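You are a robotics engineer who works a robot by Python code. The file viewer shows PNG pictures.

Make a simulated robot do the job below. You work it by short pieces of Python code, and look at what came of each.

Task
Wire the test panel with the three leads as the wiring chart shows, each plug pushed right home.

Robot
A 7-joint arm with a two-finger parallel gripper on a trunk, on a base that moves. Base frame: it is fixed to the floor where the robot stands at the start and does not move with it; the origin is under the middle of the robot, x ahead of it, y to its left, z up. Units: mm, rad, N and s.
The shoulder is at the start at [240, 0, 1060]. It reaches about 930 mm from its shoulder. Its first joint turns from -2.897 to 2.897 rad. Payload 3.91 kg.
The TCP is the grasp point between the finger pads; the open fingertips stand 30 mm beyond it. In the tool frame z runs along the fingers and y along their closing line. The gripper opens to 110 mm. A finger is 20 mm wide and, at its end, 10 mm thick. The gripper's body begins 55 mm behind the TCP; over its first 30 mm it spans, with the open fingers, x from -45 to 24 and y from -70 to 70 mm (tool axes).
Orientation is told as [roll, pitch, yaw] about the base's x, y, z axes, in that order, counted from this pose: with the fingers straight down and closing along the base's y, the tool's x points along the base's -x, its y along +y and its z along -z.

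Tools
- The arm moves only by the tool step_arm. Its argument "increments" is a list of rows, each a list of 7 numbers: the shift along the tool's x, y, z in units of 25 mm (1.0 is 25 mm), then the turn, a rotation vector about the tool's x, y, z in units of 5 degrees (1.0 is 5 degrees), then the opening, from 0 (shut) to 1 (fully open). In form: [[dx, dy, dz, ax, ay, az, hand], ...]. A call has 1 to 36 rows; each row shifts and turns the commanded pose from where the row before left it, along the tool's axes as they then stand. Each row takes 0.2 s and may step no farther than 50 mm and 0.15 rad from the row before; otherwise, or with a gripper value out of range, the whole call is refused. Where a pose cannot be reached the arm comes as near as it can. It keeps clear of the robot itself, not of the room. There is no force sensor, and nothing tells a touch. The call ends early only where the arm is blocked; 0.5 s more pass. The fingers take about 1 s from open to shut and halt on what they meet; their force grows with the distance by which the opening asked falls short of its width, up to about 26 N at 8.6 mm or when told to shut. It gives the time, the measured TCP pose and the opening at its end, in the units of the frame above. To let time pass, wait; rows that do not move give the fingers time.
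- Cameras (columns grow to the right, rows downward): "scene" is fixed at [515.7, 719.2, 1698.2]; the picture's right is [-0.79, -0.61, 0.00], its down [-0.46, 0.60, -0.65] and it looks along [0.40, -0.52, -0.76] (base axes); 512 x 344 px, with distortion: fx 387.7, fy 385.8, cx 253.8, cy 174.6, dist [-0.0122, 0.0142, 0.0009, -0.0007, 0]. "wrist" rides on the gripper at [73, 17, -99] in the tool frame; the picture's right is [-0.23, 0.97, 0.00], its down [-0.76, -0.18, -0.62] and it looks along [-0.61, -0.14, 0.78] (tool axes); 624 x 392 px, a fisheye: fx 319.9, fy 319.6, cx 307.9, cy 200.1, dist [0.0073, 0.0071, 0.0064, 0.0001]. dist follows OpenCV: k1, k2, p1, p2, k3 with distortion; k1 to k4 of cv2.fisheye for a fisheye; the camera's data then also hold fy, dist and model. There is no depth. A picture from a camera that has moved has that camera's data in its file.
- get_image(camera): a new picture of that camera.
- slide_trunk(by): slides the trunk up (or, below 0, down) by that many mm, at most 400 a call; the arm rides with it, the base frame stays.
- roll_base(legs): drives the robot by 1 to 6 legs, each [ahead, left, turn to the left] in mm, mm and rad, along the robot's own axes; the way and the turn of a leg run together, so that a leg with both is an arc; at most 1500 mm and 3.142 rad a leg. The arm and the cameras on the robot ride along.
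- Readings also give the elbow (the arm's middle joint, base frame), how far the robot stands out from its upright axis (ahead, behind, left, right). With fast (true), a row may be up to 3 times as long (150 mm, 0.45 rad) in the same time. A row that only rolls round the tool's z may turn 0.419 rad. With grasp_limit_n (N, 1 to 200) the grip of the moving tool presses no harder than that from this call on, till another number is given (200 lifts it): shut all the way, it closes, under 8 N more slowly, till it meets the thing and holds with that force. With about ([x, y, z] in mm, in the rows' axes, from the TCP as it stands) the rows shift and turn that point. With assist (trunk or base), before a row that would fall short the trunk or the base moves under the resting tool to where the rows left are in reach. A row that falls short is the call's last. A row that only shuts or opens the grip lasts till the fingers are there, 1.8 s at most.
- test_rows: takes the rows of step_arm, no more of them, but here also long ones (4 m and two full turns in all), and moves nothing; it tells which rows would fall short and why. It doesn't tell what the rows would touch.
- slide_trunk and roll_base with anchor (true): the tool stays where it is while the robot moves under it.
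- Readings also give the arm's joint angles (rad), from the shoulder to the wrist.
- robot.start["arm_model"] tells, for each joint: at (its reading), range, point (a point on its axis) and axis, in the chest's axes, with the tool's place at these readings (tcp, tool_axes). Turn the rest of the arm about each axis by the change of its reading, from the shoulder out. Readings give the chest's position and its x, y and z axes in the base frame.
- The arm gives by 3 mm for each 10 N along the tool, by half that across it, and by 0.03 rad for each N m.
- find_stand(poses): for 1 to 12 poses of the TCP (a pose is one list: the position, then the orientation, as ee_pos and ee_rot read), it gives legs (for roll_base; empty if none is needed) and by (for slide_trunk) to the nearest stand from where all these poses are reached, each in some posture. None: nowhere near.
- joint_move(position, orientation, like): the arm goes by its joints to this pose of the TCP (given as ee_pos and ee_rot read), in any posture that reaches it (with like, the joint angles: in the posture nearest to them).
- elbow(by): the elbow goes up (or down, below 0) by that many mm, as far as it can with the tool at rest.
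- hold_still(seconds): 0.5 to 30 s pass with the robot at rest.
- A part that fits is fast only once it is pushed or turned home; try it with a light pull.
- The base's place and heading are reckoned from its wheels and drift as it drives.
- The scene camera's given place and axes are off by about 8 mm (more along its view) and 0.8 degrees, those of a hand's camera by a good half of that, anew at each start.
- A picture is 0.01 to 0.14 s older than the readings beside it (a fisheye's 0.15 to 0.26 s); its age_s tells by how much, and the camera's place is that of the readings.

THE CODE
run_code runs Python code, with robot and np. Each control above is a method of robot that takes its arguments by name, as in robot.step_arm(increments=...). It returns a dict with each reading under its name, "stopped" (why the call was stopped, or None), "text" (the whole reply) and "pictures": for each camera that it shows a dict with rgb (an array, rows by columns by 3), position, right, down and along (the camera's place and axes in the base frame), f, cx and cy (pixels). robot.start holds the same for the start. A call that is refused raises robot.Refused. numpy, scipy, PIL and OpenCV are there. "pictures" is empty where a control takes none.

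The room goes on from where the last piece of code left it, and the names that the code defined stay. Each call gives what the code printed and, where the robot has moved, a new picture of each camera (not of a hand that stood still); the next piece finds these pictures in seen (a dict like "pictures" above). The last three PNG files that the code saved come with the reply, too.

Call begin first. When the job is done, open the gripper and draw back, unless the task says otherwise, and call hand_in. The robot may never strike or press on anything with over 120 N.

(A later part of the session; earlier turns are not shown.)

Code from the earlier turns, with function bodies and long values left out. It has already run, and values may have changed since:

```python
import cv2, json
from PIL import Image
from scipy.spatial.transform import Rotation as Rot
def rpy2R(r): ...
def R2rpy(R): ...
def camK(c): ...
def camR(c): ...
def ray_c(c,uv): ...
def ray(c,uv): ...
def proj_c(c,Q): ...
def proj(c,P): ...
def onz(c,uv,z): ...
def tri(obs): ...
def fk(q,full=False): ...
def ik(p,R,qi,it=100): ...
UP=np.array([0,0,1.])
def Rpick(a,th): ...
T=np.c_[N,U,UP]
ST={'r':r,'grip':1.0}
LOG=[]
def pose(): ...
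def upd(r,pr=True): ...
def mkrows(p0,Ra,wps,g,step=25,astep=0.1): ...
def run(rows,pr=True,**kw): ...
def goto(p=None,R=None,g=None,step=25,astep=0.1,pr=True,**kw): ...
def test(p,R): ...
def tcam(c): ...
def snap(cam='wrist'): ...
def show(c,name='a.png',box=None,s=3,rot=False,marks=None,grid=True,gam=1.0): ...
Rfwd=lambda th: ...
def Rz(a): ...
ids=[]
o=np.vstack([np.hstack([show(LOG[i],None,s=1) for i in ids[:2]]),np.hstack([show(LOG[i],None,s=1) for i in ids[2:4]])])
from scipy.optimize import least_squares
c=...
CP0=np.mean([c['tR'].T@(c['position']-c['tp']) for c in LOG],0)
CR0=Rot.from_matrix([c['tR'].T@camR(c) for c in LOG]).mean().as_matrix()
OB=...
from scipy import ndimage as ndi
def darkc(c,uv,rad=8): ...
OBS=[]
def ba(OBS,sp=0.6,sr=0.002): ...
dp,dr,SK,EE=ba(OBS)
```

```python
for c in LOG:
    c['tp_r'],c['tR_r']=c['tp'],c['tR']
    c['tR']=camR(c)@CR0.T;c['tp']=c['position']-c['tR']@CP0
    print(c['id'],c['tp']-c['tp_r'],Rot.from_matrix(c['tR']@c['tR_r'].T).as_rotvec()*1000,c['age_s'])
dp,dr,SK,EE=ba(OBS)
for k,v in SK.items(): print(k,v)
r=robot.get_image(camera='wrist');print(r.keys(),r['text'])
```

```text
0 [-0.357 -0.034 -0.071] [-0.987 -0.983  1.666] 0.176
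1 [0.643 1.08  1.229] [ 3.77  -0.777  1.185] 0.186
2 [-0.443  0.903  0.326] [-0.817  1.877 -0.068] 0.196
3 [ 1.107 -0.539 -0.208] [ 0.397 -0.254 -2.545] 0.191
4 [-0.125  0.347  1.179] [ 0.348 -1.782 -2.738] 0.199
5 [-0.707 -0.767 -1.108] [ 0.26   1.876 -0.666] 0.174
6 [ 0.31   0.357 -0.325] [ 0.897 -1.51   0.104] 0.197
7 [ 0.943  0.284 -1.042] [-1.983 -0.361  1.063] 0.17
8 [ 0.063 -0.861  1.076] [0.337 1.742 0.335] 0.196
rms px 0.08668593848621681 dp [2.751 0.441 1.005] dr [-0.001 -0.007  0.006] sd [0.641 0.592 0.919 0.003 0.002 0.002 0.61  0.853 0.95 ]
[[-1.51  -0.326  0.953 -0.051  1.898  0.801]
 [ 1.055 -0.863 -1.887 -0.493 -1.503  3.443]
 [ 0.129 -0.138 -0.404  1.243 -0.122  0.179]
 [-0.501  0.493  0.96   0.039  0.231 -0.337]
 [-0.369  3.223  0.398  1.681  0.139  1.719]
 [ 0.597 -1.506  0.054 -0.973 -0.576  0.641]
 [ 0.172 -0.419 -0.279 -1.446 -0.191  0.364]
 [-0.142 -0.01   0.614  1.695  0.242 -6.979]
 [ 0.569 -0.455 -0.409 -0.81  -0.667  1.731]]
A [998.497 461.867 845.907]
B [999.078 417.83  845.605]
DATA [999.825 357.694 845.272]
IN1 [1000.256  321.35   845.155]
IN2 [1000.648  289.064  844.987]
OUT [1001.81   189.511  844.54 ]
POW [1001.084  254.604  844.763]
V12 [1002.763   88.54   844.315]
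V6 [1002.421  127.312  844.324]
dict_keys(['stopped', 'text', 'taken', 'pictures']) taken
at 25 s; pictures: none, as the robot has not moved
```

```python
for c in LOG:
    c['tp']=(c['tp']+c['tp_r'])/2;c['tR']=Rot.from_matrix([c['tR'],c['tR_r']]).mean().as_matrix()
dp,dr,SK,EE=ba(OBS,0.7,0.002)
CP=CP0+dp;CR=CR0@Rot.from_rotvec(dr).as_matrix()
def setcam(c,tp,tR):
    c['tp'],c['tR']=tp,tR;c['position']=tp+tR@CP;M=tR@CR;c['right'],c['down'],c['along']=M[:,0],M[:,1],M[:,2]
for c in LOG: setcam(c,c['tp'],c['tR'])
def snap(cam='wrist'):
    r=robot.get_image(camera=cam);c=tcam(r['pictures'][cam])
    p,R=pose();c['w']=ST['r']['gripper_width'];c['q']=np.array(ST['r']['joint angles'])
    if cam=='wrist':
        R2=camR(c)@CR0.T;p2=c['position']-R2@CP0
        setcam(c,(p+p2)/2,Rot.from_matrix([R,R2]).mean().as_matrix())
    LOG.append(c);c['id']=len(LOG)-1;return c
TOOLCAM={**{k:LOG[0][k] for k in['f','fy','cx','cy','dist','model']}};setcam(TOOLCAM,np.zeros(3),np.eye(3))
print(CP)
goto([850,80,950],Rpick([0,-1],0.6))
ids=[]
for p in [[850,40,875],[780,90,875],[750,-85,875]]:
    goto(p,Rpick([0,-1],0.6));robot.hold_still(seconds=0.5);c=snap();ids.append(c['id'])
    show(c,'p%d.png'%len(ids),s=2)
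print(ids)
```

```text
rms px 0.07886063891432185 dp [2.325 0.263 1.747] dr [ 0.002 -0.008  0.004] sd [0.702 0.653 1.04  0.003 0.002 0.002 0.67  0.957 1.06 ]
[[-1.455 -0.411  0.887 -0.762  1.339  1.462]
 [ 1.31  -0.553 -1.603  0.118 -1.118  3.609]
 [-0.241  0.117 -0.404  0.81   0.201  0.429]
 [-0.376  0.006  0.644  0.174  0.143 -0.827]
 [-0.494  3.44   1.077  1.743  0.007  1.407]
 [ 0.447 -1.76  -0.35  -0.947 -0.313  0.607]
 [ 0.426 -0.191 -0.43  -0.573 -0.359  0.185]
 [-0.059 -0.132  0.269  0.99   0.095 -6.864]
 [ 0.444 -0.516 -0.088 -0.71  -0.388  1.372]]
[ 76.136  17.222 -97.062]
t 27.5 p [853.05   79.291 950.2  ] z [-0.001 -0.563 -0.826] x [-0.001 -0.826  0.563] w 110.1 q [-0.932  1.522  1.363  1.936  1.218  1.279  0.586] stop None
t 28.7 p [846.856  38.821 873.7  ] z [-0.003 -0.563 -0.826] x [-0.002 -0.826  0.563] w 110.1 q [-0.873  1.442  1.51   1.958  1.37   1.155  0.546] stop None
t 30.4 p [781.01   91.109 875.5  ] z [ 0.001 -0.568 -0.823] x [ 0.009 -0.823  0.568] w 110.1 q [-1.108  1.429  1.527  2.199  1.365  1.159  0.527] stop None
t 32.9 p [748.565 -85.766 873.5  ] z [-0.    -0.563 -0.826] x [ 0.001 -0.826  0.563] w 110.1 q [-0.635  1.496  1.559  2.175  1.6    1.026  0.04 ] stop None
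[9, 10, 11]
at 33 s; pictures: scene, wrist, p1.png, p2.png, p3.png
```

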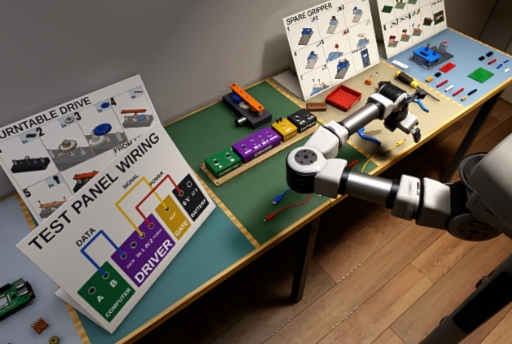

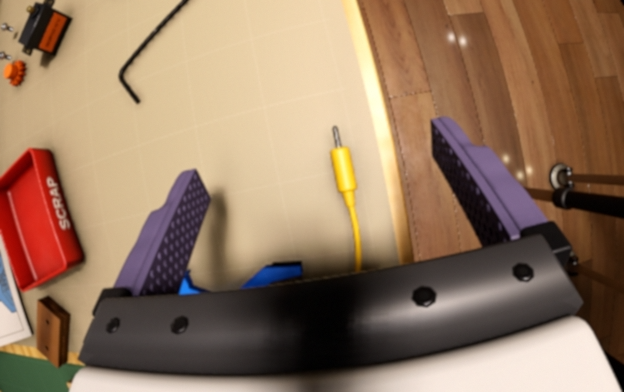

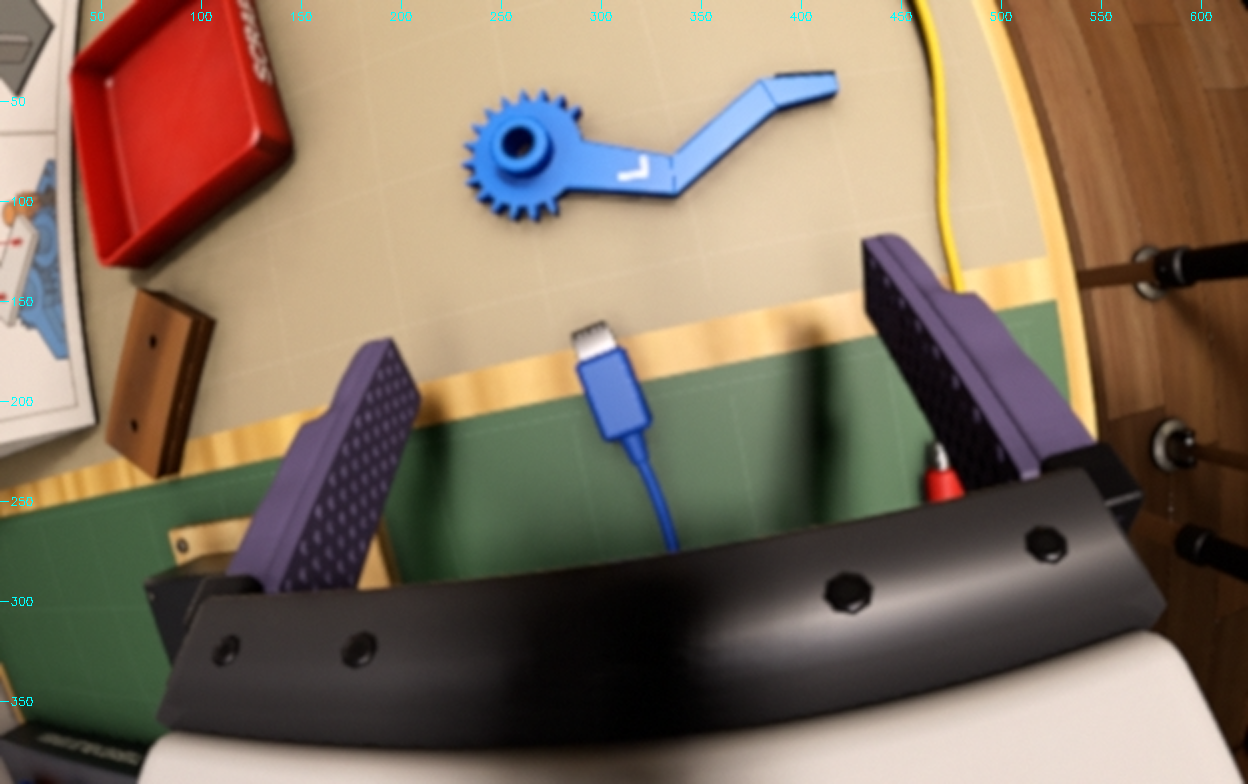

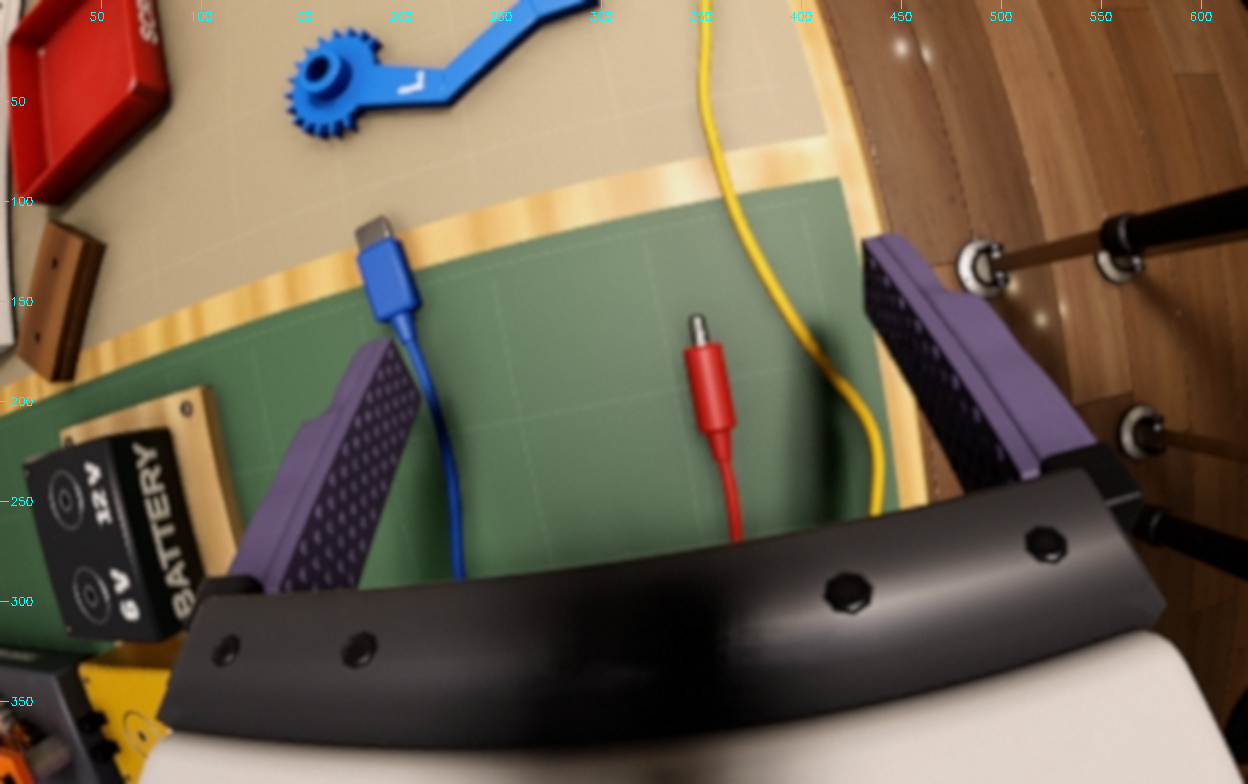

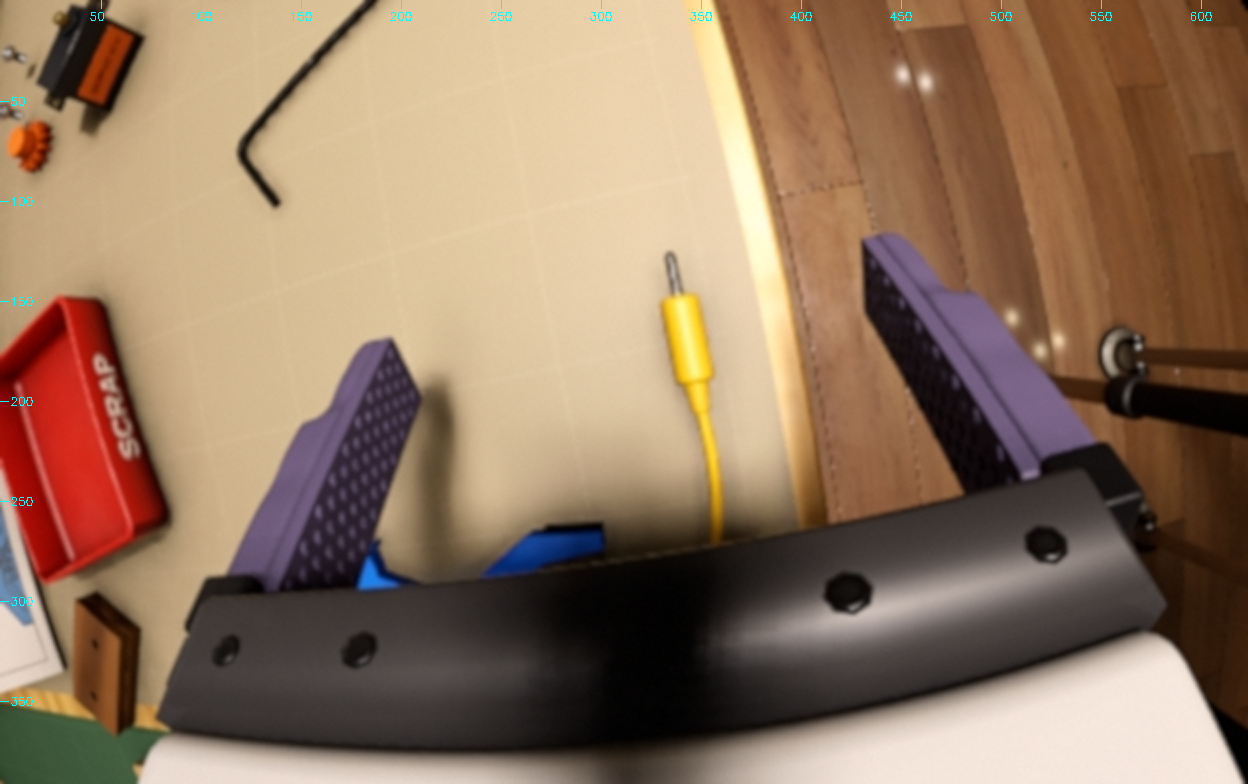

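```python
print('floor things',onz(LOG[10],(492,133),0),onz(LOG[10],(570,215),0),onz(LOG[10],(560,128),0))
def tile(lst,name='a.png',s=8,w=70,h=90,**kw):
    os=[]
    for c,uv in lst:
        x0=int(min(max(uv[0]-w/2,0),c['rgb'].shape[1]-w));y0=int(min(max(uv[1]-h/2,0),c['rgb'].shape[0]-h))
        os.append(show(c,None,box=(x0,y0,x0+w,y0+h),s=s,**kw))
    Image.fromarray(np.hstack(os)).save(name)
tile([(LOG[9],(308,197)),(LOG[10],(195,143))],'a.png',s=9)
tile([(LOG[10],(356,195)),(LOG[11],(343,167))],'b.png',s=9)
tile([(LOG[11],(195,195)),(LOG[11],(450,145))],'c.png',s=9,gam=0.6)
```

```text
floor things [272.833  28.904   0.   ] [-12.426 357.205   0.   ] [-16.17   45.577   0.   ]
at 33 s; pictures: a.png, b.png, c.png
```

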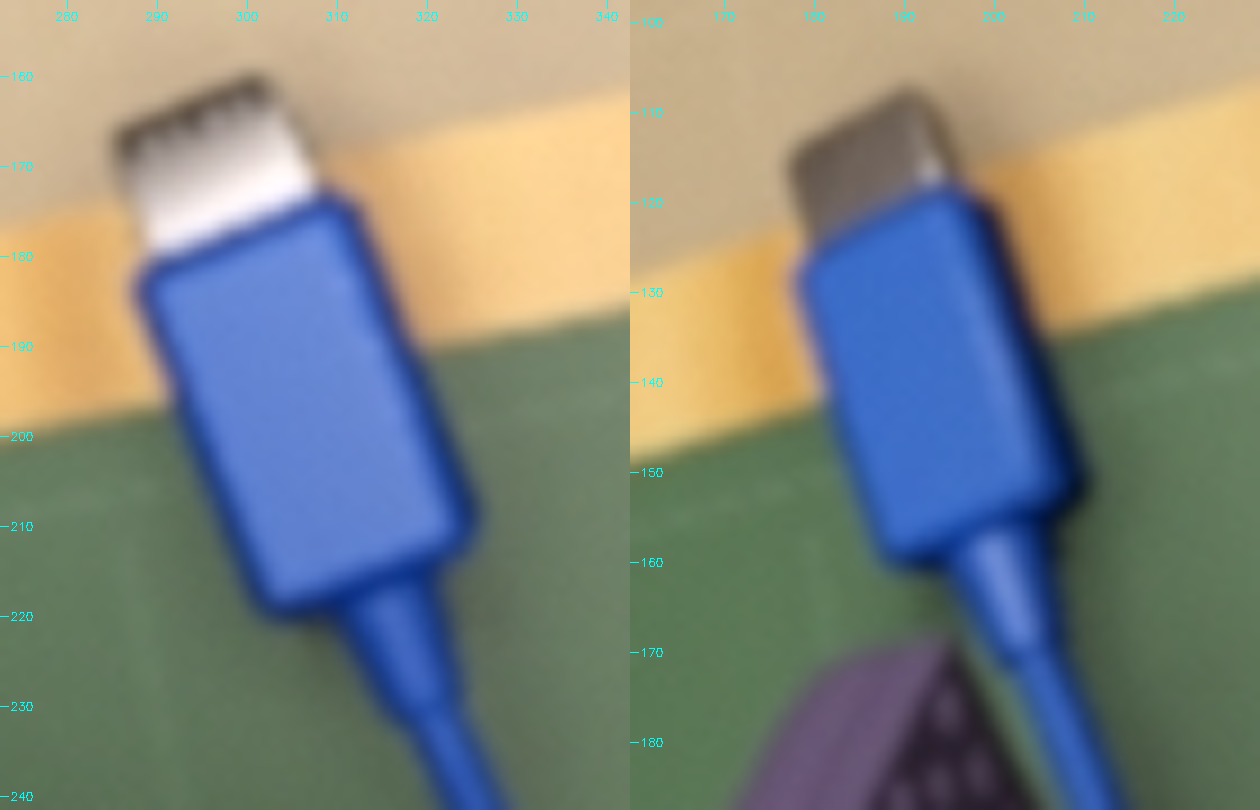

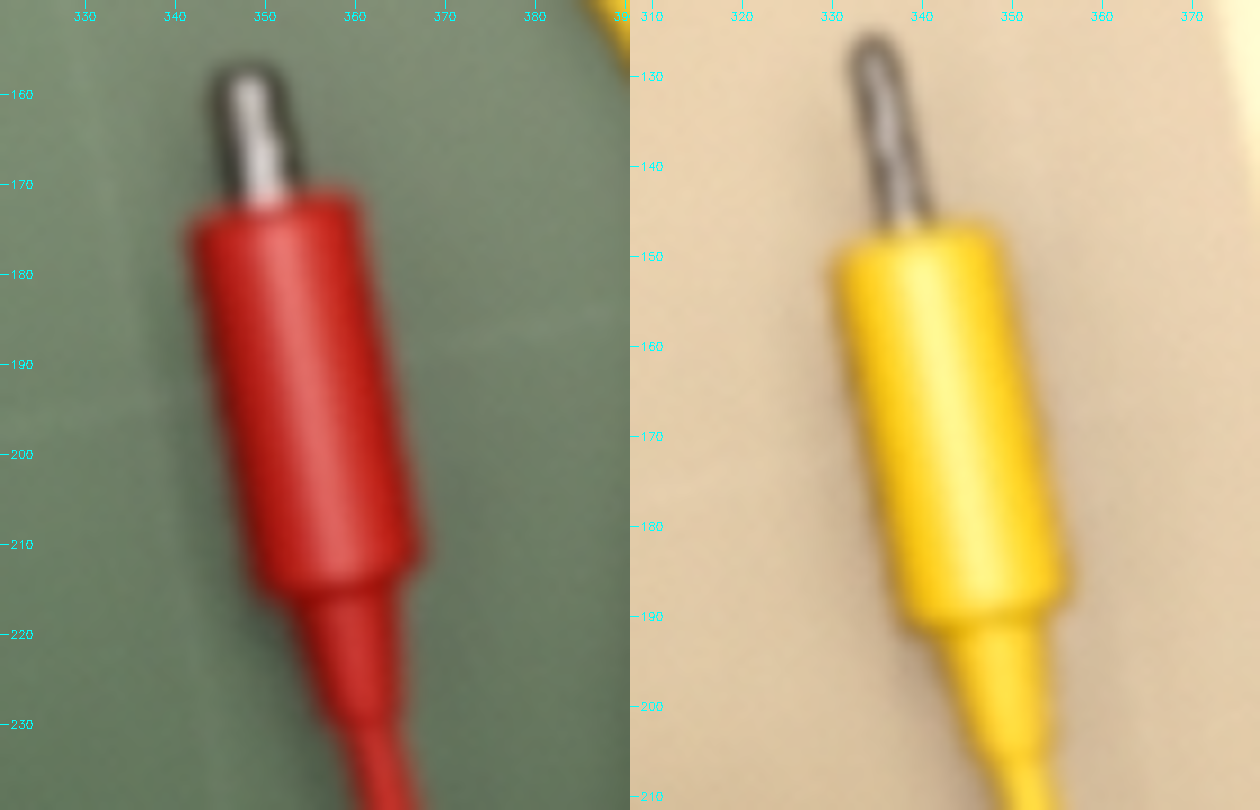

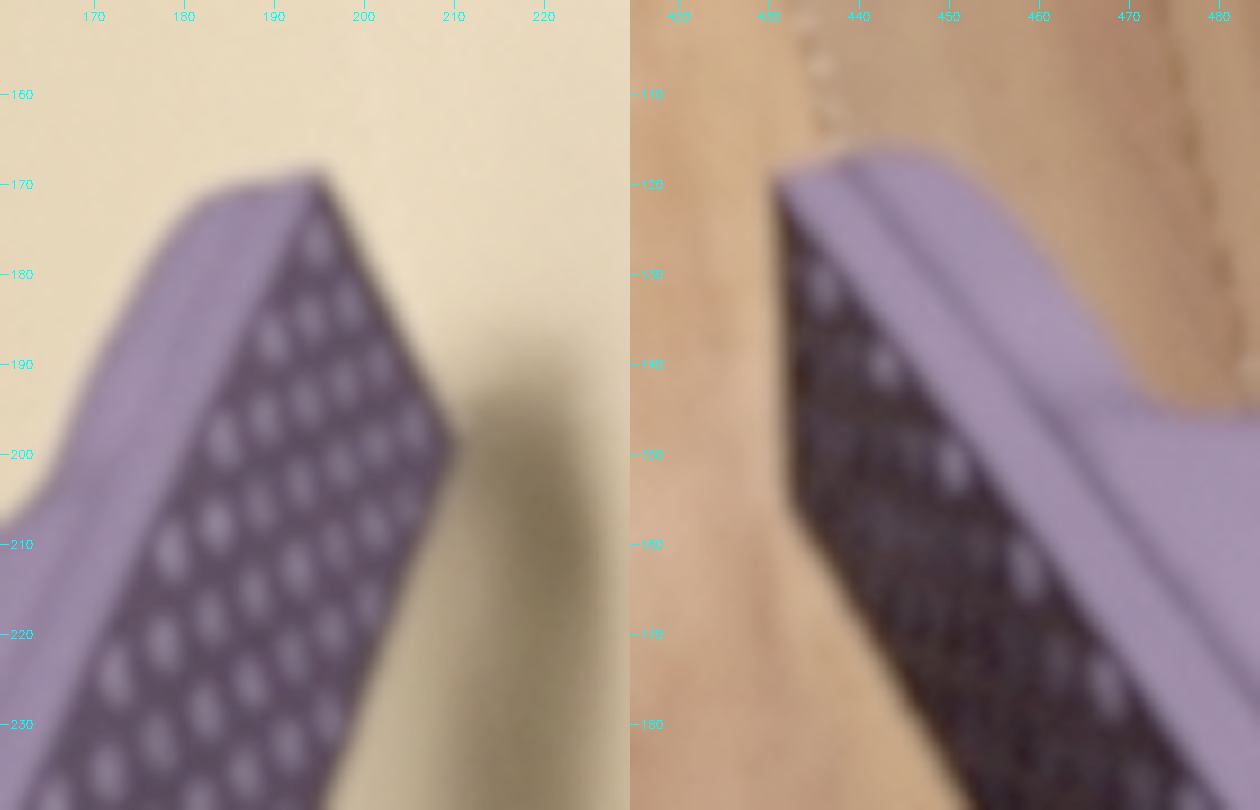

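```python
FT=[((10,-55,30),(195.3,168.3)),((-10,-55,30),(210.3,198.5)),((10,55,30),(430.5,119)),((-10,55,30),(432,155.5))]
def ony(c,uv,y):
    d=ray(c,uv);p=c['position'];return p+d*(y-p[1])/d[1]
for P,uv in FT: print(P,uv,proj(TOOLCAM,P),ony(TOOLCAM,uv,P[1]),onz(TOOLCAM,uv,30))
print(tri([(LOG[9],(293.5,162.7)),(LOG[10],(184,111))]))
print(tri([(LOG[9],(313.5,216.5)),(LOG[10],(197.5,157))]))
print('hub',tri([(LOG[9],(259.5,71.5)),(LOG[10],(159,34))]))
print('tape',tri([(LOG[9],(528,150)),(LOG[10],(419,88.5))]), tri([(LOG[9],(522.5,128)),(LOG[10],(413.5,67))]))
for c,pts,z in [(LOG[9],[(293.5,162.7),(299,176.5),(313.5,217),(320.5,231),(287.7,183),(312,174),(285,167),(302,159.5)],812),(LOG[10],[(347.7,156.3),(350.5,172.5),(358.5,215),(361.5,229.5),(341.5,176),(360,171.5)],812),(LOG[11],[(334.3,125),(338.7,147.5),(347,190),(350.7,206),(330,150),(348.5,147)],812)]:
    P=onz(c,pts,z);print(P,np.linalg.norm(np.diff(P,axis=0),axis=1))
```

```text
(10, -55, 30) (195.3, 168.3) [197.34  168.239] [ 11.198 -55.     28.163] [ 10.246 -56.059  30.   ]
(-10, -55, 30) (210.3, 198.5) [213.119 199.315] [ -7.634 -55.     27.768] [ -9.132 -56.291  30.   ]
(10, 55, 30) (430.5, 119) [425.777 120.509] [14.129 55.    22.73 ] [10.366 57.293 30.   ]
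(-10, 55, 30) (432, 155.5) [427.342 157.692] [-4.09  55.    22.356] [-9.225 57.418 30.   ]
(array([862.935,  19.039, 807.069]), [[-0.8, 1.6], [0.7, -1.5]])
(array([857.035,  52.807, 808.983]), [[-0.7, 1.4], [0.7, -1.2]])
hub (array([869.552, -37.584, 820.842]), [[-0.4, 0.9], [0.3, -0.8]])
tape (array([710.408,  37.378, 802.172]), [[-0.5, 0.9], [0.5, -1.0]]) (array([710.035,  22.346, 799.972]), [[-0.3, 0.6], [0.3, -0.6]])
[[861.404  18.496 812.   ]
 [859.805  27.079 812.   ]
 [856.078  52.019 812.   ]
 [853.617  60.944 812.   ]
 [867.172  29.504 812.   ]
 [852.014  27.148 812.   ]
 [866.882  19.94  812.   ]
 [856.104  17.684 812.   ]] [ 8.73  25.216  9.258 34.237 15.341 16.523 11.012]
[[763.574  72.791 812.   ]
 [763.722  82.335 812.   ]
 [763.511 107.543 812.   ]
 [763.205 116.324 812.   ]
 [769.236  83.39  812.   ]
 [758.188  82.753 812.   ]] [ 9.545 25.209  8.786 33.482 11.066]
[[ 734.612 -123.315  812.   ]
 [ 734.705 -109.875  812.   ]
 [ 734.672  -84.806  812.   ]
 [ 734.258  -75.268  812.   ]
 [ 739.933 -109.425  812.   ]
 [ 729.087 -109.074  812.   ]] [13.441 25.069  9.546 34.625 10.852]
at 33 s; pictures: none, as the robot has not moved
```

```python
ids=[]
for g in [0.4,0.1]:
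    ST['grip']=g;run([[0,0,0,0,0,0,g]]);robot.hold_still(seconds=0.5);c=snap();ids.append(c['id'])
print(ids)
show(LOG[ids[0]],'a.png',box=(230,110,400,230),s=8,gam=0.6)
show(LOG[ids[1]],'b.png',box=(230,110,400,230),s=8,gam=0.6)
ch=T.T@np.array(ST['r']['chest position']);print(ch)
seeds={'EL':[-0.9,1.6,1.5,1.9,1.6,1.2,1.5],'ELflip':[-0.9,1.6,1.5,1.9,-1.5,-1.2,-1.0],'ER':[0.9,1.6,-1.5,1.9,-1.6,1.2,0.]}
for sn,sd in seeds.items():
    print(sn)
    for name,p,R in [('bL',(800,361,830),Rpick([0,1],.785)),('bR',(860,62,830),Rpick([0,-1],.785)),('rL',(762,416,830),Rpick([0,1],.785)),('yR',(738,-74,830),Rpick([0,-1],.785)),('yL',(738,227,830),Rpick([0,1],.785)),
        ('toward',(820,250,830),Rpick([-1,0],.785)),('B',(980,417,890),Rfwd(.785)),('6V',(980,127,890),Rfwd(.785))]:
        q,e,pts=ik(np.array(p)-ch,R,sd)
        print('  ',name,q,round(e,1),'elbow',pts[3]+ch)
```

```text
t 34.7 p [748.606 -85.546 873.7  ] z [-0.002 -0.565 -0.825] x [ 0.002 -0.825  0.565] w 43.8 q [-0.637  1.496  1.559  2.176  1.6    1.025  0.042] stop None
t 36.0 p [748.51  -85.573 873.7  ] z [-0.002 -0.565 -0.825] x [ 0.002 -0.825  0.565] w 10.8 q [-0.637  1.496  1.559  2.176  1.6    1.025  0.042] stop None
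[12, 13]
[ 291.311  200.998 1054.   ]
EL
   bL [-0.757  2.164  2.3    2.109  1.66   1.405  3.002] 165.0 elbow [ 635.871  395.982 1235.743]
   bR [-0.983  1.229  1.534  1.903  1.366  1.112  0.767] 0.0 elbow [608.906 464.093 934.454]
   rL [-0.872  2.164  2.365  2.207  1.732  1.314  3.002] 193.1 elbow [ 611.41   424.33  1234.384]
   yR [-0.803  1.196  1.629  2.235  1.769  0.981  0.188] 0.0 elbow [648.763 417.113 920.317]
   yL [-0.643  1.95   2.029  2.247  1.583  1.769  3.002] 59.2 elbow [ 682.54   379.824 1172.597]
   toward [-0.785  1.667  1.886  1.472  0.968  1.903  2.483] 0.0 elbow [ 669.245  431.33  1077.626]
   B [-1.36   1.675  1.7    1.834  1.984  0.75   2.439] 0.0 elbow [ 500.536  544.304 1086.698]
   6V [-0.824  1.655  1.676  1.993  2.31   1.192  1.774] 0.0 elbow [ 660.909  440.745 1080.388]
ELflip
   bL [-0.988  1.857  1.976  2.11  -1.257 -1.781  0.467] 0.0 elbow [ 610.611  474.809 1142.281]
   bR [-0.98   1.17   1.49   1.903 -1.729 -1.169 -2.386] 0.0 elbow [605.905 457.558 916.216]
   rL [-1.193  1.848  1.961  2.213 -1.148 -1.766  0.543] 0.0 elbow [ 550.777  514.255 1139.436]
   yR [-0.66   0.525  1.184  2.236 -1.092 -1.624 -2.724] 0.0 elbow [563.136 292.911 749.227]
   yL [-0.663  1.911  2.001  2.247 -1.539 -1.812  0.059] 0.0 elbow [ 682.369  387.704 1160.229]
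   toward [-0.785  1.667  1.886  1.471 -2.173 -1.904 -0.658] 0.0 elbow [ 669.237  431.343 1077.599]
   B [-1.337  1.222  1.341  1.834 -0.964 -1.148 -0.432] 0.0 elbow [503.662 524.823 938.358]
   6V [-0.83   1.398  1.509  1.993 -0.72  -1.372 -1.177] 0.0 elbow [656.941 439.174 994.24 ]
ER
   bL [ 1.051  1.21  -1.59   2.11  -1.468  1.068 -0.612] 0.0 elbow [589.149 -73.626 926.307]
   bR [ 0.854  1.812 -1.966  1.903 -1.875  1.795  2.595] 0.0 elbow [ 647.721  -43.624 1126.647]
   rL [ 0.962  1.198 -1.622  2.213 -1.62   1.015 -0.397] 0.0 elbow [611.656 -53.397 921.354]
   yR [ 1.401  1.786 -1.922  2.235 -2.135  1.759  2.437] 0.0 elbow [ 484.058 -142.533 1119.175]
   yL [ 1.493  1.274 -1.669  2.247 -1.264  1.156 -0.915] 0.0 elbow [ 453.041 -138.567  945.609]
   toward [ 0.625  1.632 -1.845  1.472 -0.908  1.851 -2.312] 0.0 elbow [ 703.098   17.987 1066.606]
   B [ 0.45   1.704 -1.723  1.834 -2.282  1.299 -1.586] 0.0 elbow [ 728.482   77.01  1096.501]
   6V [ 1.158  1.623 -1.655  1.993 -2.229  0.997 -2.073] 0.0 elbow [ 568.024 -114.249 1069.975]
at 37 s; pictures: scene, wrist, a.png, b.png
```

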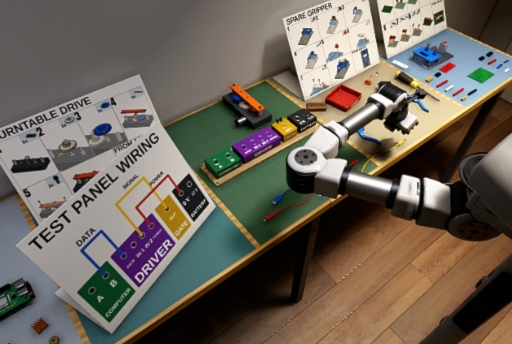

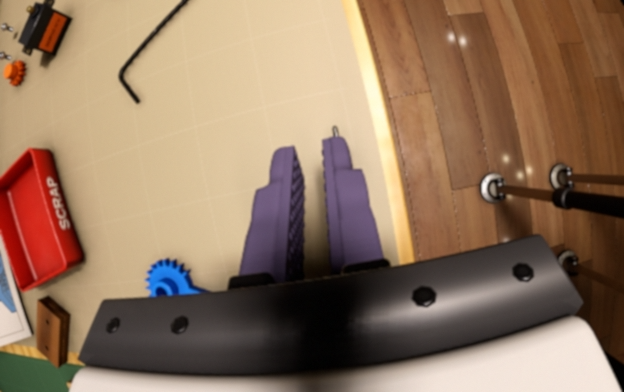

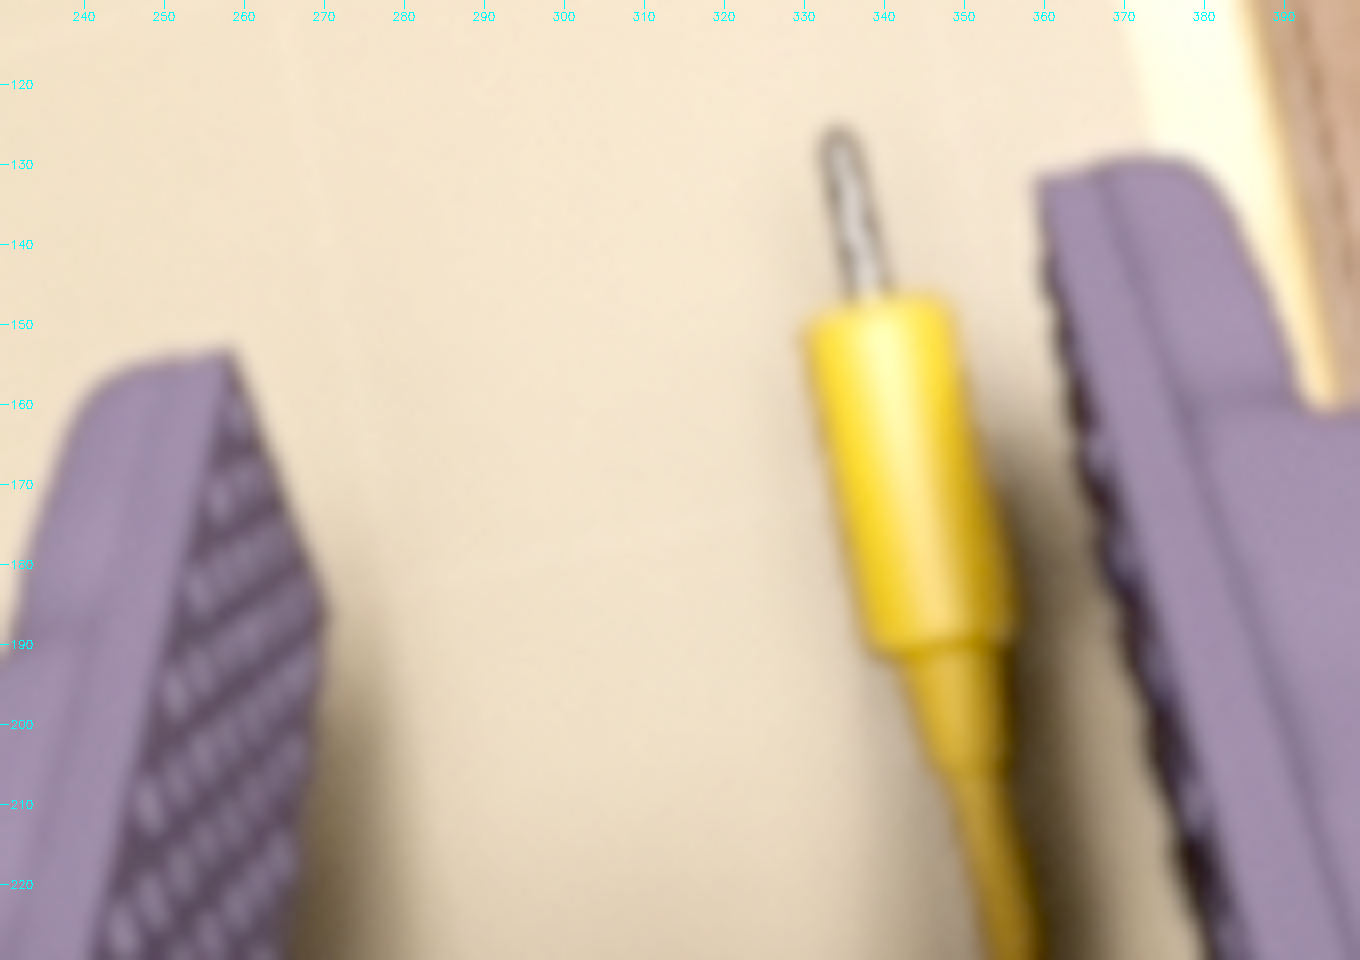

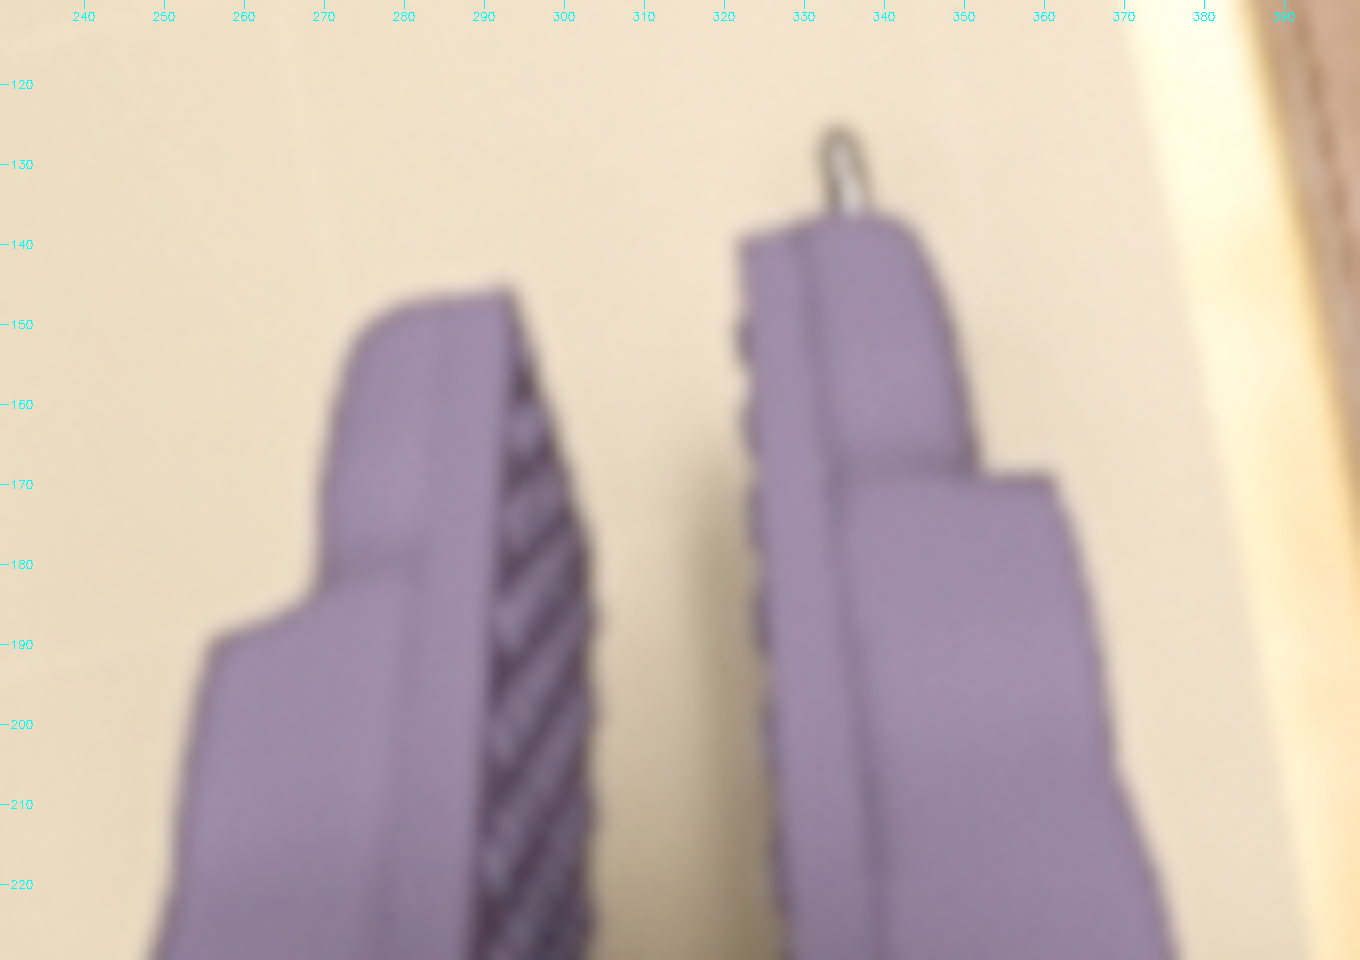

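```python
FO=[(10,-1,110.1,(195.3,168.3)),(-10,-1,110.1,(210.3,198.5)),(10,1,110.1,(430.5,119)),(-10,1,110.1,(432,155.5)),
(10,-1,43.8,(258.7,152.8)),(-10,-1,43.8,(270.8,185.5)),(10,1,43.8,(358.8,131)),(10,-1,10.8,(293.7,145.3)),(-10,-1,10.8,(303.5,178.5)),(10,1,10.8,(321.8,138.8))]
def ff(x):
    P=np.array([(a*x[4]+x[0],s*(w+x[3])/2+x[1],30+x[2]) for a,s,w,_ in FO])
    return (proj(TOOLCAM,P)-np.array([f[3] for f in FO])).ravel()
s=least_squares(ff,[0,0,0,0,1]);print(s.x,s.fun)
# table height
def rect(c,n0,n1,u0,u1,z,res=0.5):
    nn,uu=np.meshgrid(np.arange(n1,n0,-res),np.arange(u1,u0,-res),indexing='ij')
    uv=proj(c,np.c_[nn.ravel(),uu.ravel(),np.full(nn.size,z)]).astype(np.float32)
    return cv2.remap(c['rgb'],uv[:,0].reshape(nn.shape),uv[:,1].reshape(nn.shape),cv2.INTER_CUBIC)
CB={}
for i in EE:
    c=dict(LOG[i]);setcam(c,c['tp']+EE[i][:3],Rot.from_rotvec(EE[i][3:]).as_matrix()@c['tR']);CB[i]=c
o=np.vstack([np.hstack([rect(CB[i],880,1150,0,520,805,1.25) for i in row]) for row in [(0,1,2),(3,4,5),(6,7,8)]])
Image.fromarray(o).save('a.png')
```

```text
[ 1.508  0.854 -1.299  2.196  0.955] [-0.089 -0.242  0.249 -0.405  0.247 -0.085 -0.021 -0.54  -0.205 -0.058  0.123  0.128 -0.2    0.698 -0.332 -0.327  0.24   0.575  0.058  0.174]
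at 37 s; pictures: a.png
```

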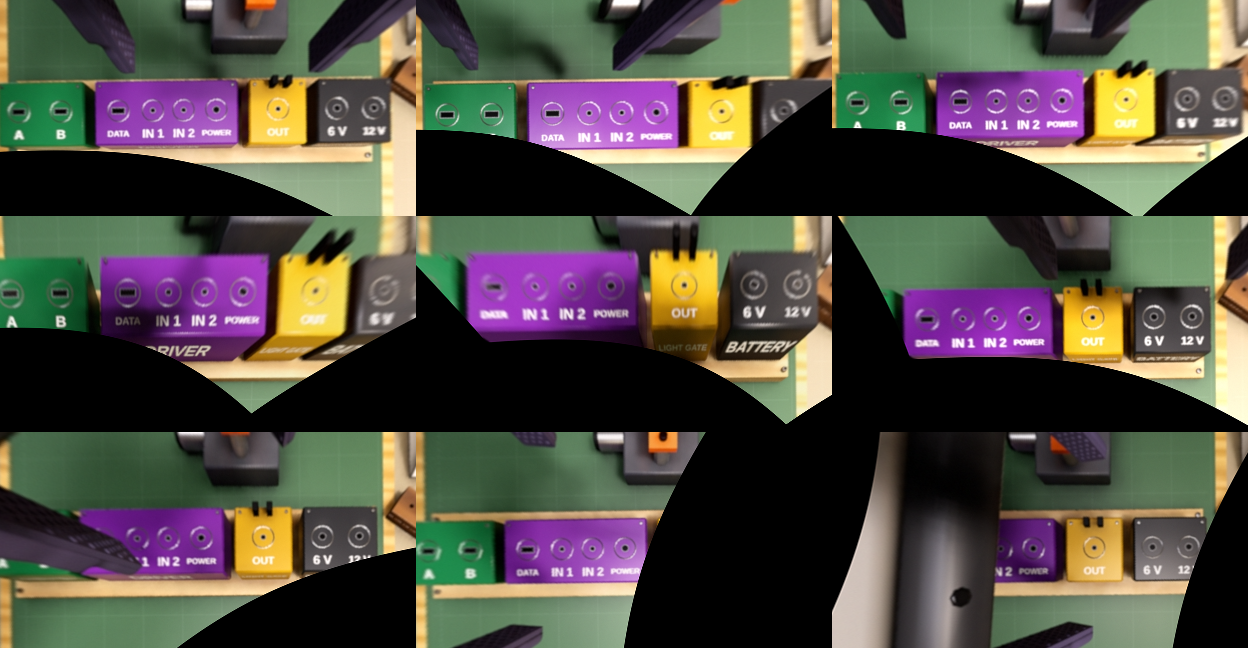

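```python
def edge_u(c,n0,n1,u0,u1,z):
    im=rect(c,n0,n1,u0,u1,z,0.25).astype(float)
    g=(im[...,0]-im[...,1]*0.8).mean(0);d=np.abs(np.gradient(ndi.gaussian_filter1d(g,3)));k=d.argmax()
    w=d[max(k-8,0):k+9];return u1-0.25*((w*np.arange(max(k-8,0),max(k-8,0)+len(w))).sum()/w.sum())
for z in [800,803,806,809]:
    print(z,'left',[round(edge_u(CB[i],1060,1090,485,515,z),1) for i in (0,1,2,6)],'right',[round(edge_u(CB[i],1050,1070,28,52,z),1) for i in (2,5,6,8)],[round(edge_u(CB[i],935,950,28,52,z),1) for i in (0,2,8)])
o=np.vstack([np.hstack([rect(CB[i],920,1150,470,540,805,0.5) for i in (0,1,2,3,6,7)]),np.hstack([rect(CB[i],920,1150,0,70,805,0.5) for i in (0,2,4,5,6,8)])])
Image.fromarray(o).save('a.png')
```

```text
code18:5: RuntimeWarning: invalid value encountered in scalar divide
  w=d[max(k-8,0):k+9];return u1-0.25*((w*np.arange(max(k-8,0),max(k-8,0)+len(w))).sum()/w.sum())
800 left [np.float64(513.4), np.float64(513.9), np.float64(513.6), np.float64(513.1)] right [np.float64(43.5), np.float64(39.0), np.float64(39.0), np.float64(39.1)] [np.float64(39.3), np.float64(48.7), np.float64(nan)]
803 left [np.float64(512.4), np.float64(513.5), np.float64(512.9), np.float64(510.5)] right [np.float64(47.0), np.float64(40.9), np.float64(40.7), np.float64(40.5)] [np.float64(42.1), np.float64(50.4), np.float64(nan)]
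806 left [np.float64(509.7), np.float64(512.5), np.float64(510.8), np.float64(506.5)] right [np.float64(50.2), np.float64(42.8), np.float64(42.5), np.float64(41.9)] [np.float64(45.0), np.float64(47.5), np.float64(nan)]
809 left [np.float64(506.8), np.float64(510.5), np.float64(508.3), np.float64(502.5)] right [np.float64(39.2), np.float64(44.7), np.float64(44.1), np.float64(43.3)] [np.float64(47.8), np.float64(50.5), np.float64(nan)]
at 37 s; pictures: a.png
```

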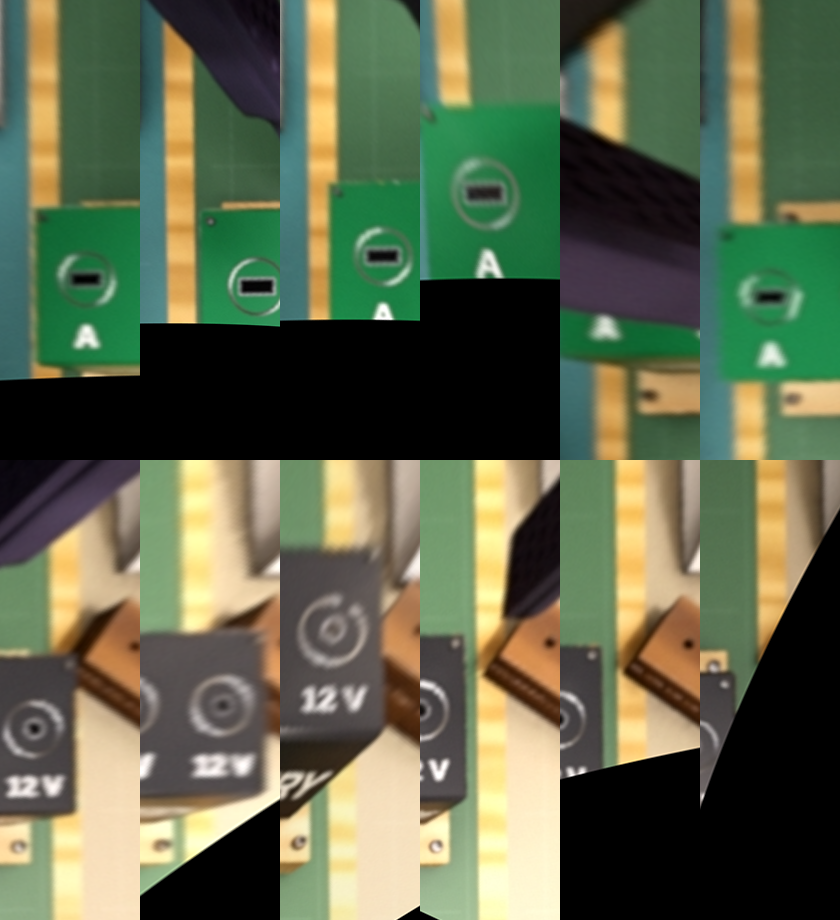

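```python
ZT=801.0;TH=0.9
C1=np.array([-8.3,0.85,28.9])
def rel(d,g=None,step=5,pr=False,**kw):
    p0,Ra=pose()
    if g is not None: ST['grip']=g
    return run(mkrows(p0,Ra,[(p0+np.array(d,float),Ra)],ST['grip'],step),pr,**kw)
def grip(w,**kw):
    ST['grip']=w/110;return run([[0,0,0,0,0,0,w/110]],**kw)
def still(t=0.5): upd(robot.hold_still(seconds=t),False)
def pickpose(front,a,h,back=17,th=None):
    R=Rpick(a,TH if th is None else th);a=np.array([a[0],a[1],0.]);a/=np.linalg.norm(a)
    c1=np.array([front[0],front[1],ZT+h])-back*a
    return c1-R@C1,R
P=onz(LOG[9],[(299.8,178),(313.5,217)],809);a=P[0]-P[1];print(P,np.degrees(np.arctan2(a[1],a[0])))
p,R=pickpose(P[0],a,25)
goto(pose()[0]+[0,0,25],g=40/110)
goto(p+[0,0,40],R);goto(p,R);still();c=snap();print(c['id']);show(c,s=2)
```

```text
[[860.002  27.993 809.   ]
 [856.51   52.369 809.   ]] -81.84763729769311
t 37.3 p [751.122 -87.426 899.5  ] z [-0.001 -0.563 -0.826] x [ 0.001 -0.826  0.563] w 39.8 q [-0.63   1.525  1.504  2.169  1.548  1.052  0.038] stop None
t 39.3 p [852.332  65.459 889.3  ] z [ 0.107 -0.777 -0.621] x [ 0.082 -0.615  0.784] w 39.8 q [-1.058  1.267  1.477  2.023  1.337  1.004  0.606] stop None
t 40.1 p [857.253  60.627 853.   ] z [ 0.117 -0.775 -0.621] x [ 0.087 -0.615  0.784] w 39.8 q [-1.056  1.22   1.545  1.995  1.391  0.963  0.641] stop None
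14
at 41 s; pictures: scene, wrist, a.png
```

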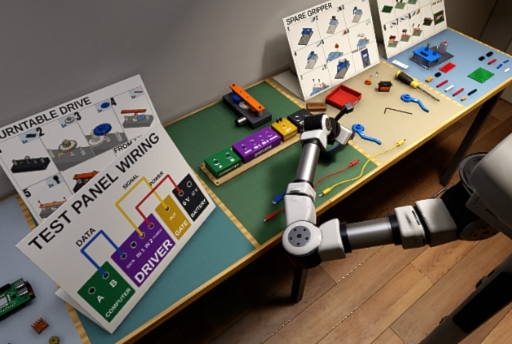

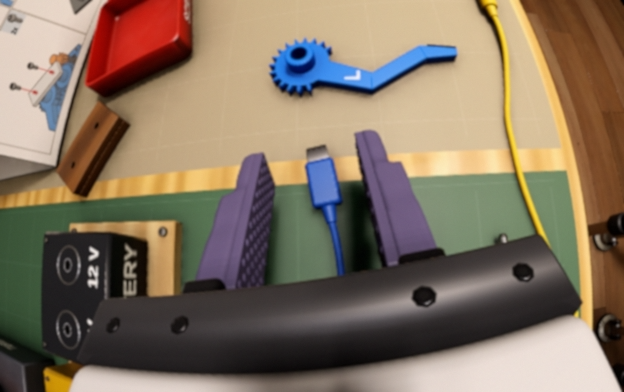

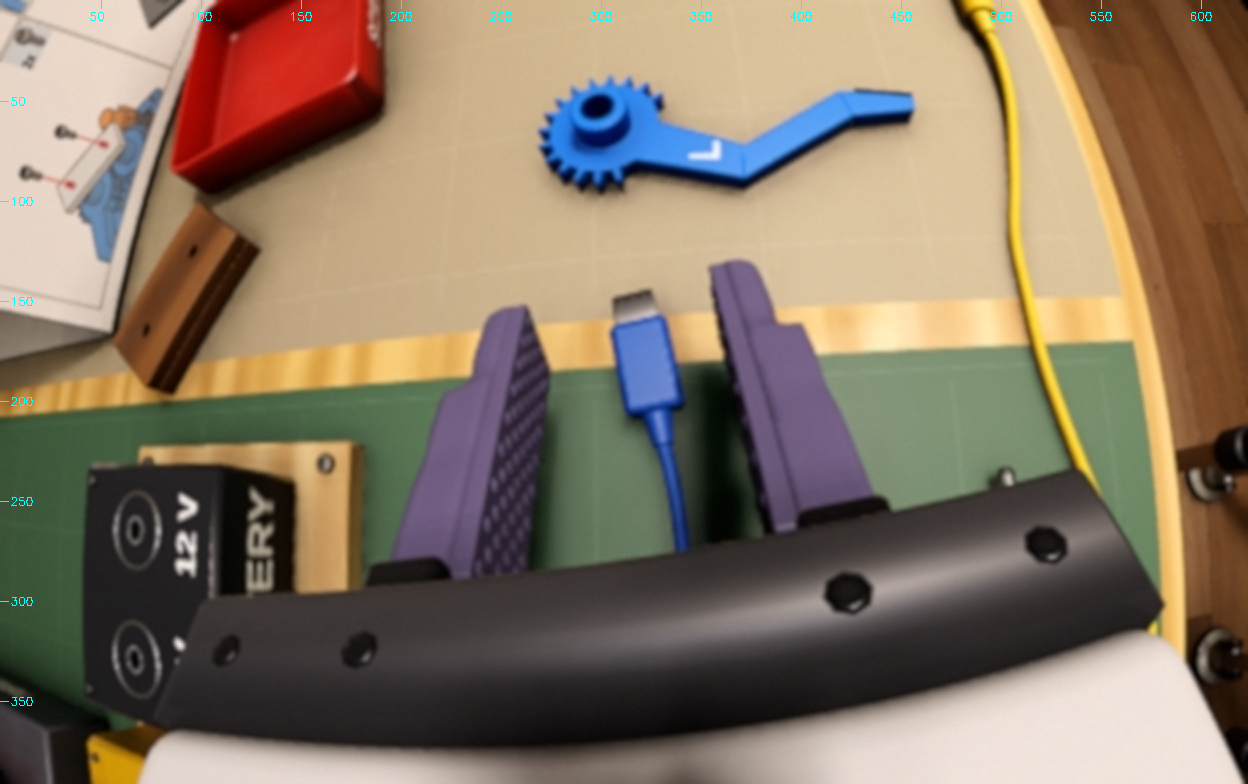

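```python
print(p,pose()[0])
def rectg(c,o,e1,e2,r1,r2,res=0.2):
    # image rows run along -e1 (top = r1[1]), cols along e2
    a=np.arange(r1[1],r1[0],-res);b=np.arange(r2[0],r2[1],res)
    A,B=np.meshgrid(a,b,indexing='ij');P=np.array(o)+A[...,None]*e1+B[...,None]*e2
    uv=proj(c,P.reshape(-1,3)).astype(np.float32)
    return cv2.remap(c['rgb'],uv[:,0].reshape(A.shape),uv[:,1].reshape(A.shape),cv2.INTER_CUBIC),a,b
def gridimg(im,a,b,st=5,gam=1):
    im=np.ascontiguousarray((255*(im/255.)**gam).astype(np.uint8))
    for v in np.arange(np.ceil(a.min()/st)*st,a.max(),st):
        y=int(np.argmin(abs(a-v)));cv2.line(im,(0,y),(10,y),(0,255,255),1);cv2.putText(im,'%d'%v,(12,y+4),0,0.38,(0,255,255),1)
        for w in np.arange(np.ceil(b.min()/st)*st,b.max(),st):
            x=int(np.argmin(abs(b-w)));cv2.circle(im,(x,y),1,(255,0,255) if (v!=0 and w!=0) else (0,255,0),-1)
    for w in np.arange(np.ceil(b.min()/st)*st,b.max(),st):
        x=int(np.argmin(abs(b-w)));cv2.putText(im,'%d'%w,(x-6,12),0,0.38,(0,255,255),1)
    return im
def topview(c,z,name='a.png',r1=(-25,45),r2=(-25,25),res=0.08,gam=1):
    # origin under finger corner C1, rows along the tool's heading
    e1=c['tR'][:,0]+c['tR'][:,2];e1=np.cross(c['tR'][:,1],UP);e1*=np.sign(e1@(c['tR'][:,0]+c['tR'][:,2]));e1/=np.linalg.norm(e1);e2=np.cross(e1,UP)
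    o=c['tp']+c['tR']@C1;h=o[2]-ZT;o=np.array([o[0],o[1],z])
    im,a,b=rectg(c,o,e1,e2,r1,r2,res);g=gridimg(im,a,b,gam=gam)
    if name: Image.fromarray(g).save(name)
    return im,a,b,o,e1,e2,h,g
def colmask(im,col):
    f=im.astype(float);r,g,b=f[...,0],f[...,1],f[...,2]
    if col=='b': return (b-np.maximum(r,g))/(b+25)
    if col=='r': return (r-np.maximum(g,b))/(r+25)
    if col=='y': return (np.minimum(r,g*1.25)-b)/(r+25)
def fitplug(im,a,b,col,th,seed=(0,0),wmin=8):
    m=colmask(im,col)>th;res=abs(a[1]-a[0])
    k=int(wmin/res)|1;ker=cv2.getStructuringElement(cv2.MORPH_ELLIPSE,(k,k))
    m=ndi.binary_fill_holes(m)
    mo=cv2.morphologyEx(m.astype(np.uint8),cv2.MORPH_OPEN,ker)
    lab,n=ndi.label(mo);cs=ndi.center_of_mass(mo,lab,range(1,n+1))
    j=int(np.argmin([np.hypot(a[int(y)]-seed[0],b[int(x)]-seed[1]) for y,x in cs]))+1
    yy,xx=np.nonzero(lab==j);X=np.c_[a[yy],b[xx]];cen=X.mean(0);w,v=np.linalg.eigh(np.cov(X.T));d=v[:,1]*np.sign(v[0,1]);e=np.array([-d[1],d[0]])
    s=(X-cen)@d;t=(X-cen)@e
    return dict(front=cen+d*s.max(),cen=cen,ang=np.degrees(np.arctan2(d[1],d[0])),L=s.max()-s.min(),W=(abs(s)<4).sum()*res*res/8)
rel([0,0,-15]);still();c=snap();print(c['id'],c['tp'])
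v=topview(c,807);print(v[6],fitplug(*v[:3],'b',0.2))
v=topview(LOG[14],807,'b.png');print(v[6],fitplug(*v[:3],'b',0.2))
```

```text
[855.954  62.244 850.466] [857.06   60.572 853.3  ]
15 [857.175  59.708 836.287]
10.829022441191228 {'front': array([15.182,  0.095]), 'cen': array([0.252, 0.72 ]), 'ang': np.float64(-2.3992414904197363), 'L': np.float64(31.80918555336347), 'W': np.float64(16.009599999999317)}
27.580529318592994 {'front': array([16.673, -0.589]), 'cen': array([1.429, 0.135]), 'ang': np.float64(-2.7217887057610284), 'L': np.float64(32.663695428037244), 'W': np.float64(16.378399999999303)}
at 42 s; pictures: scene, wrist, a.png, b.png
```

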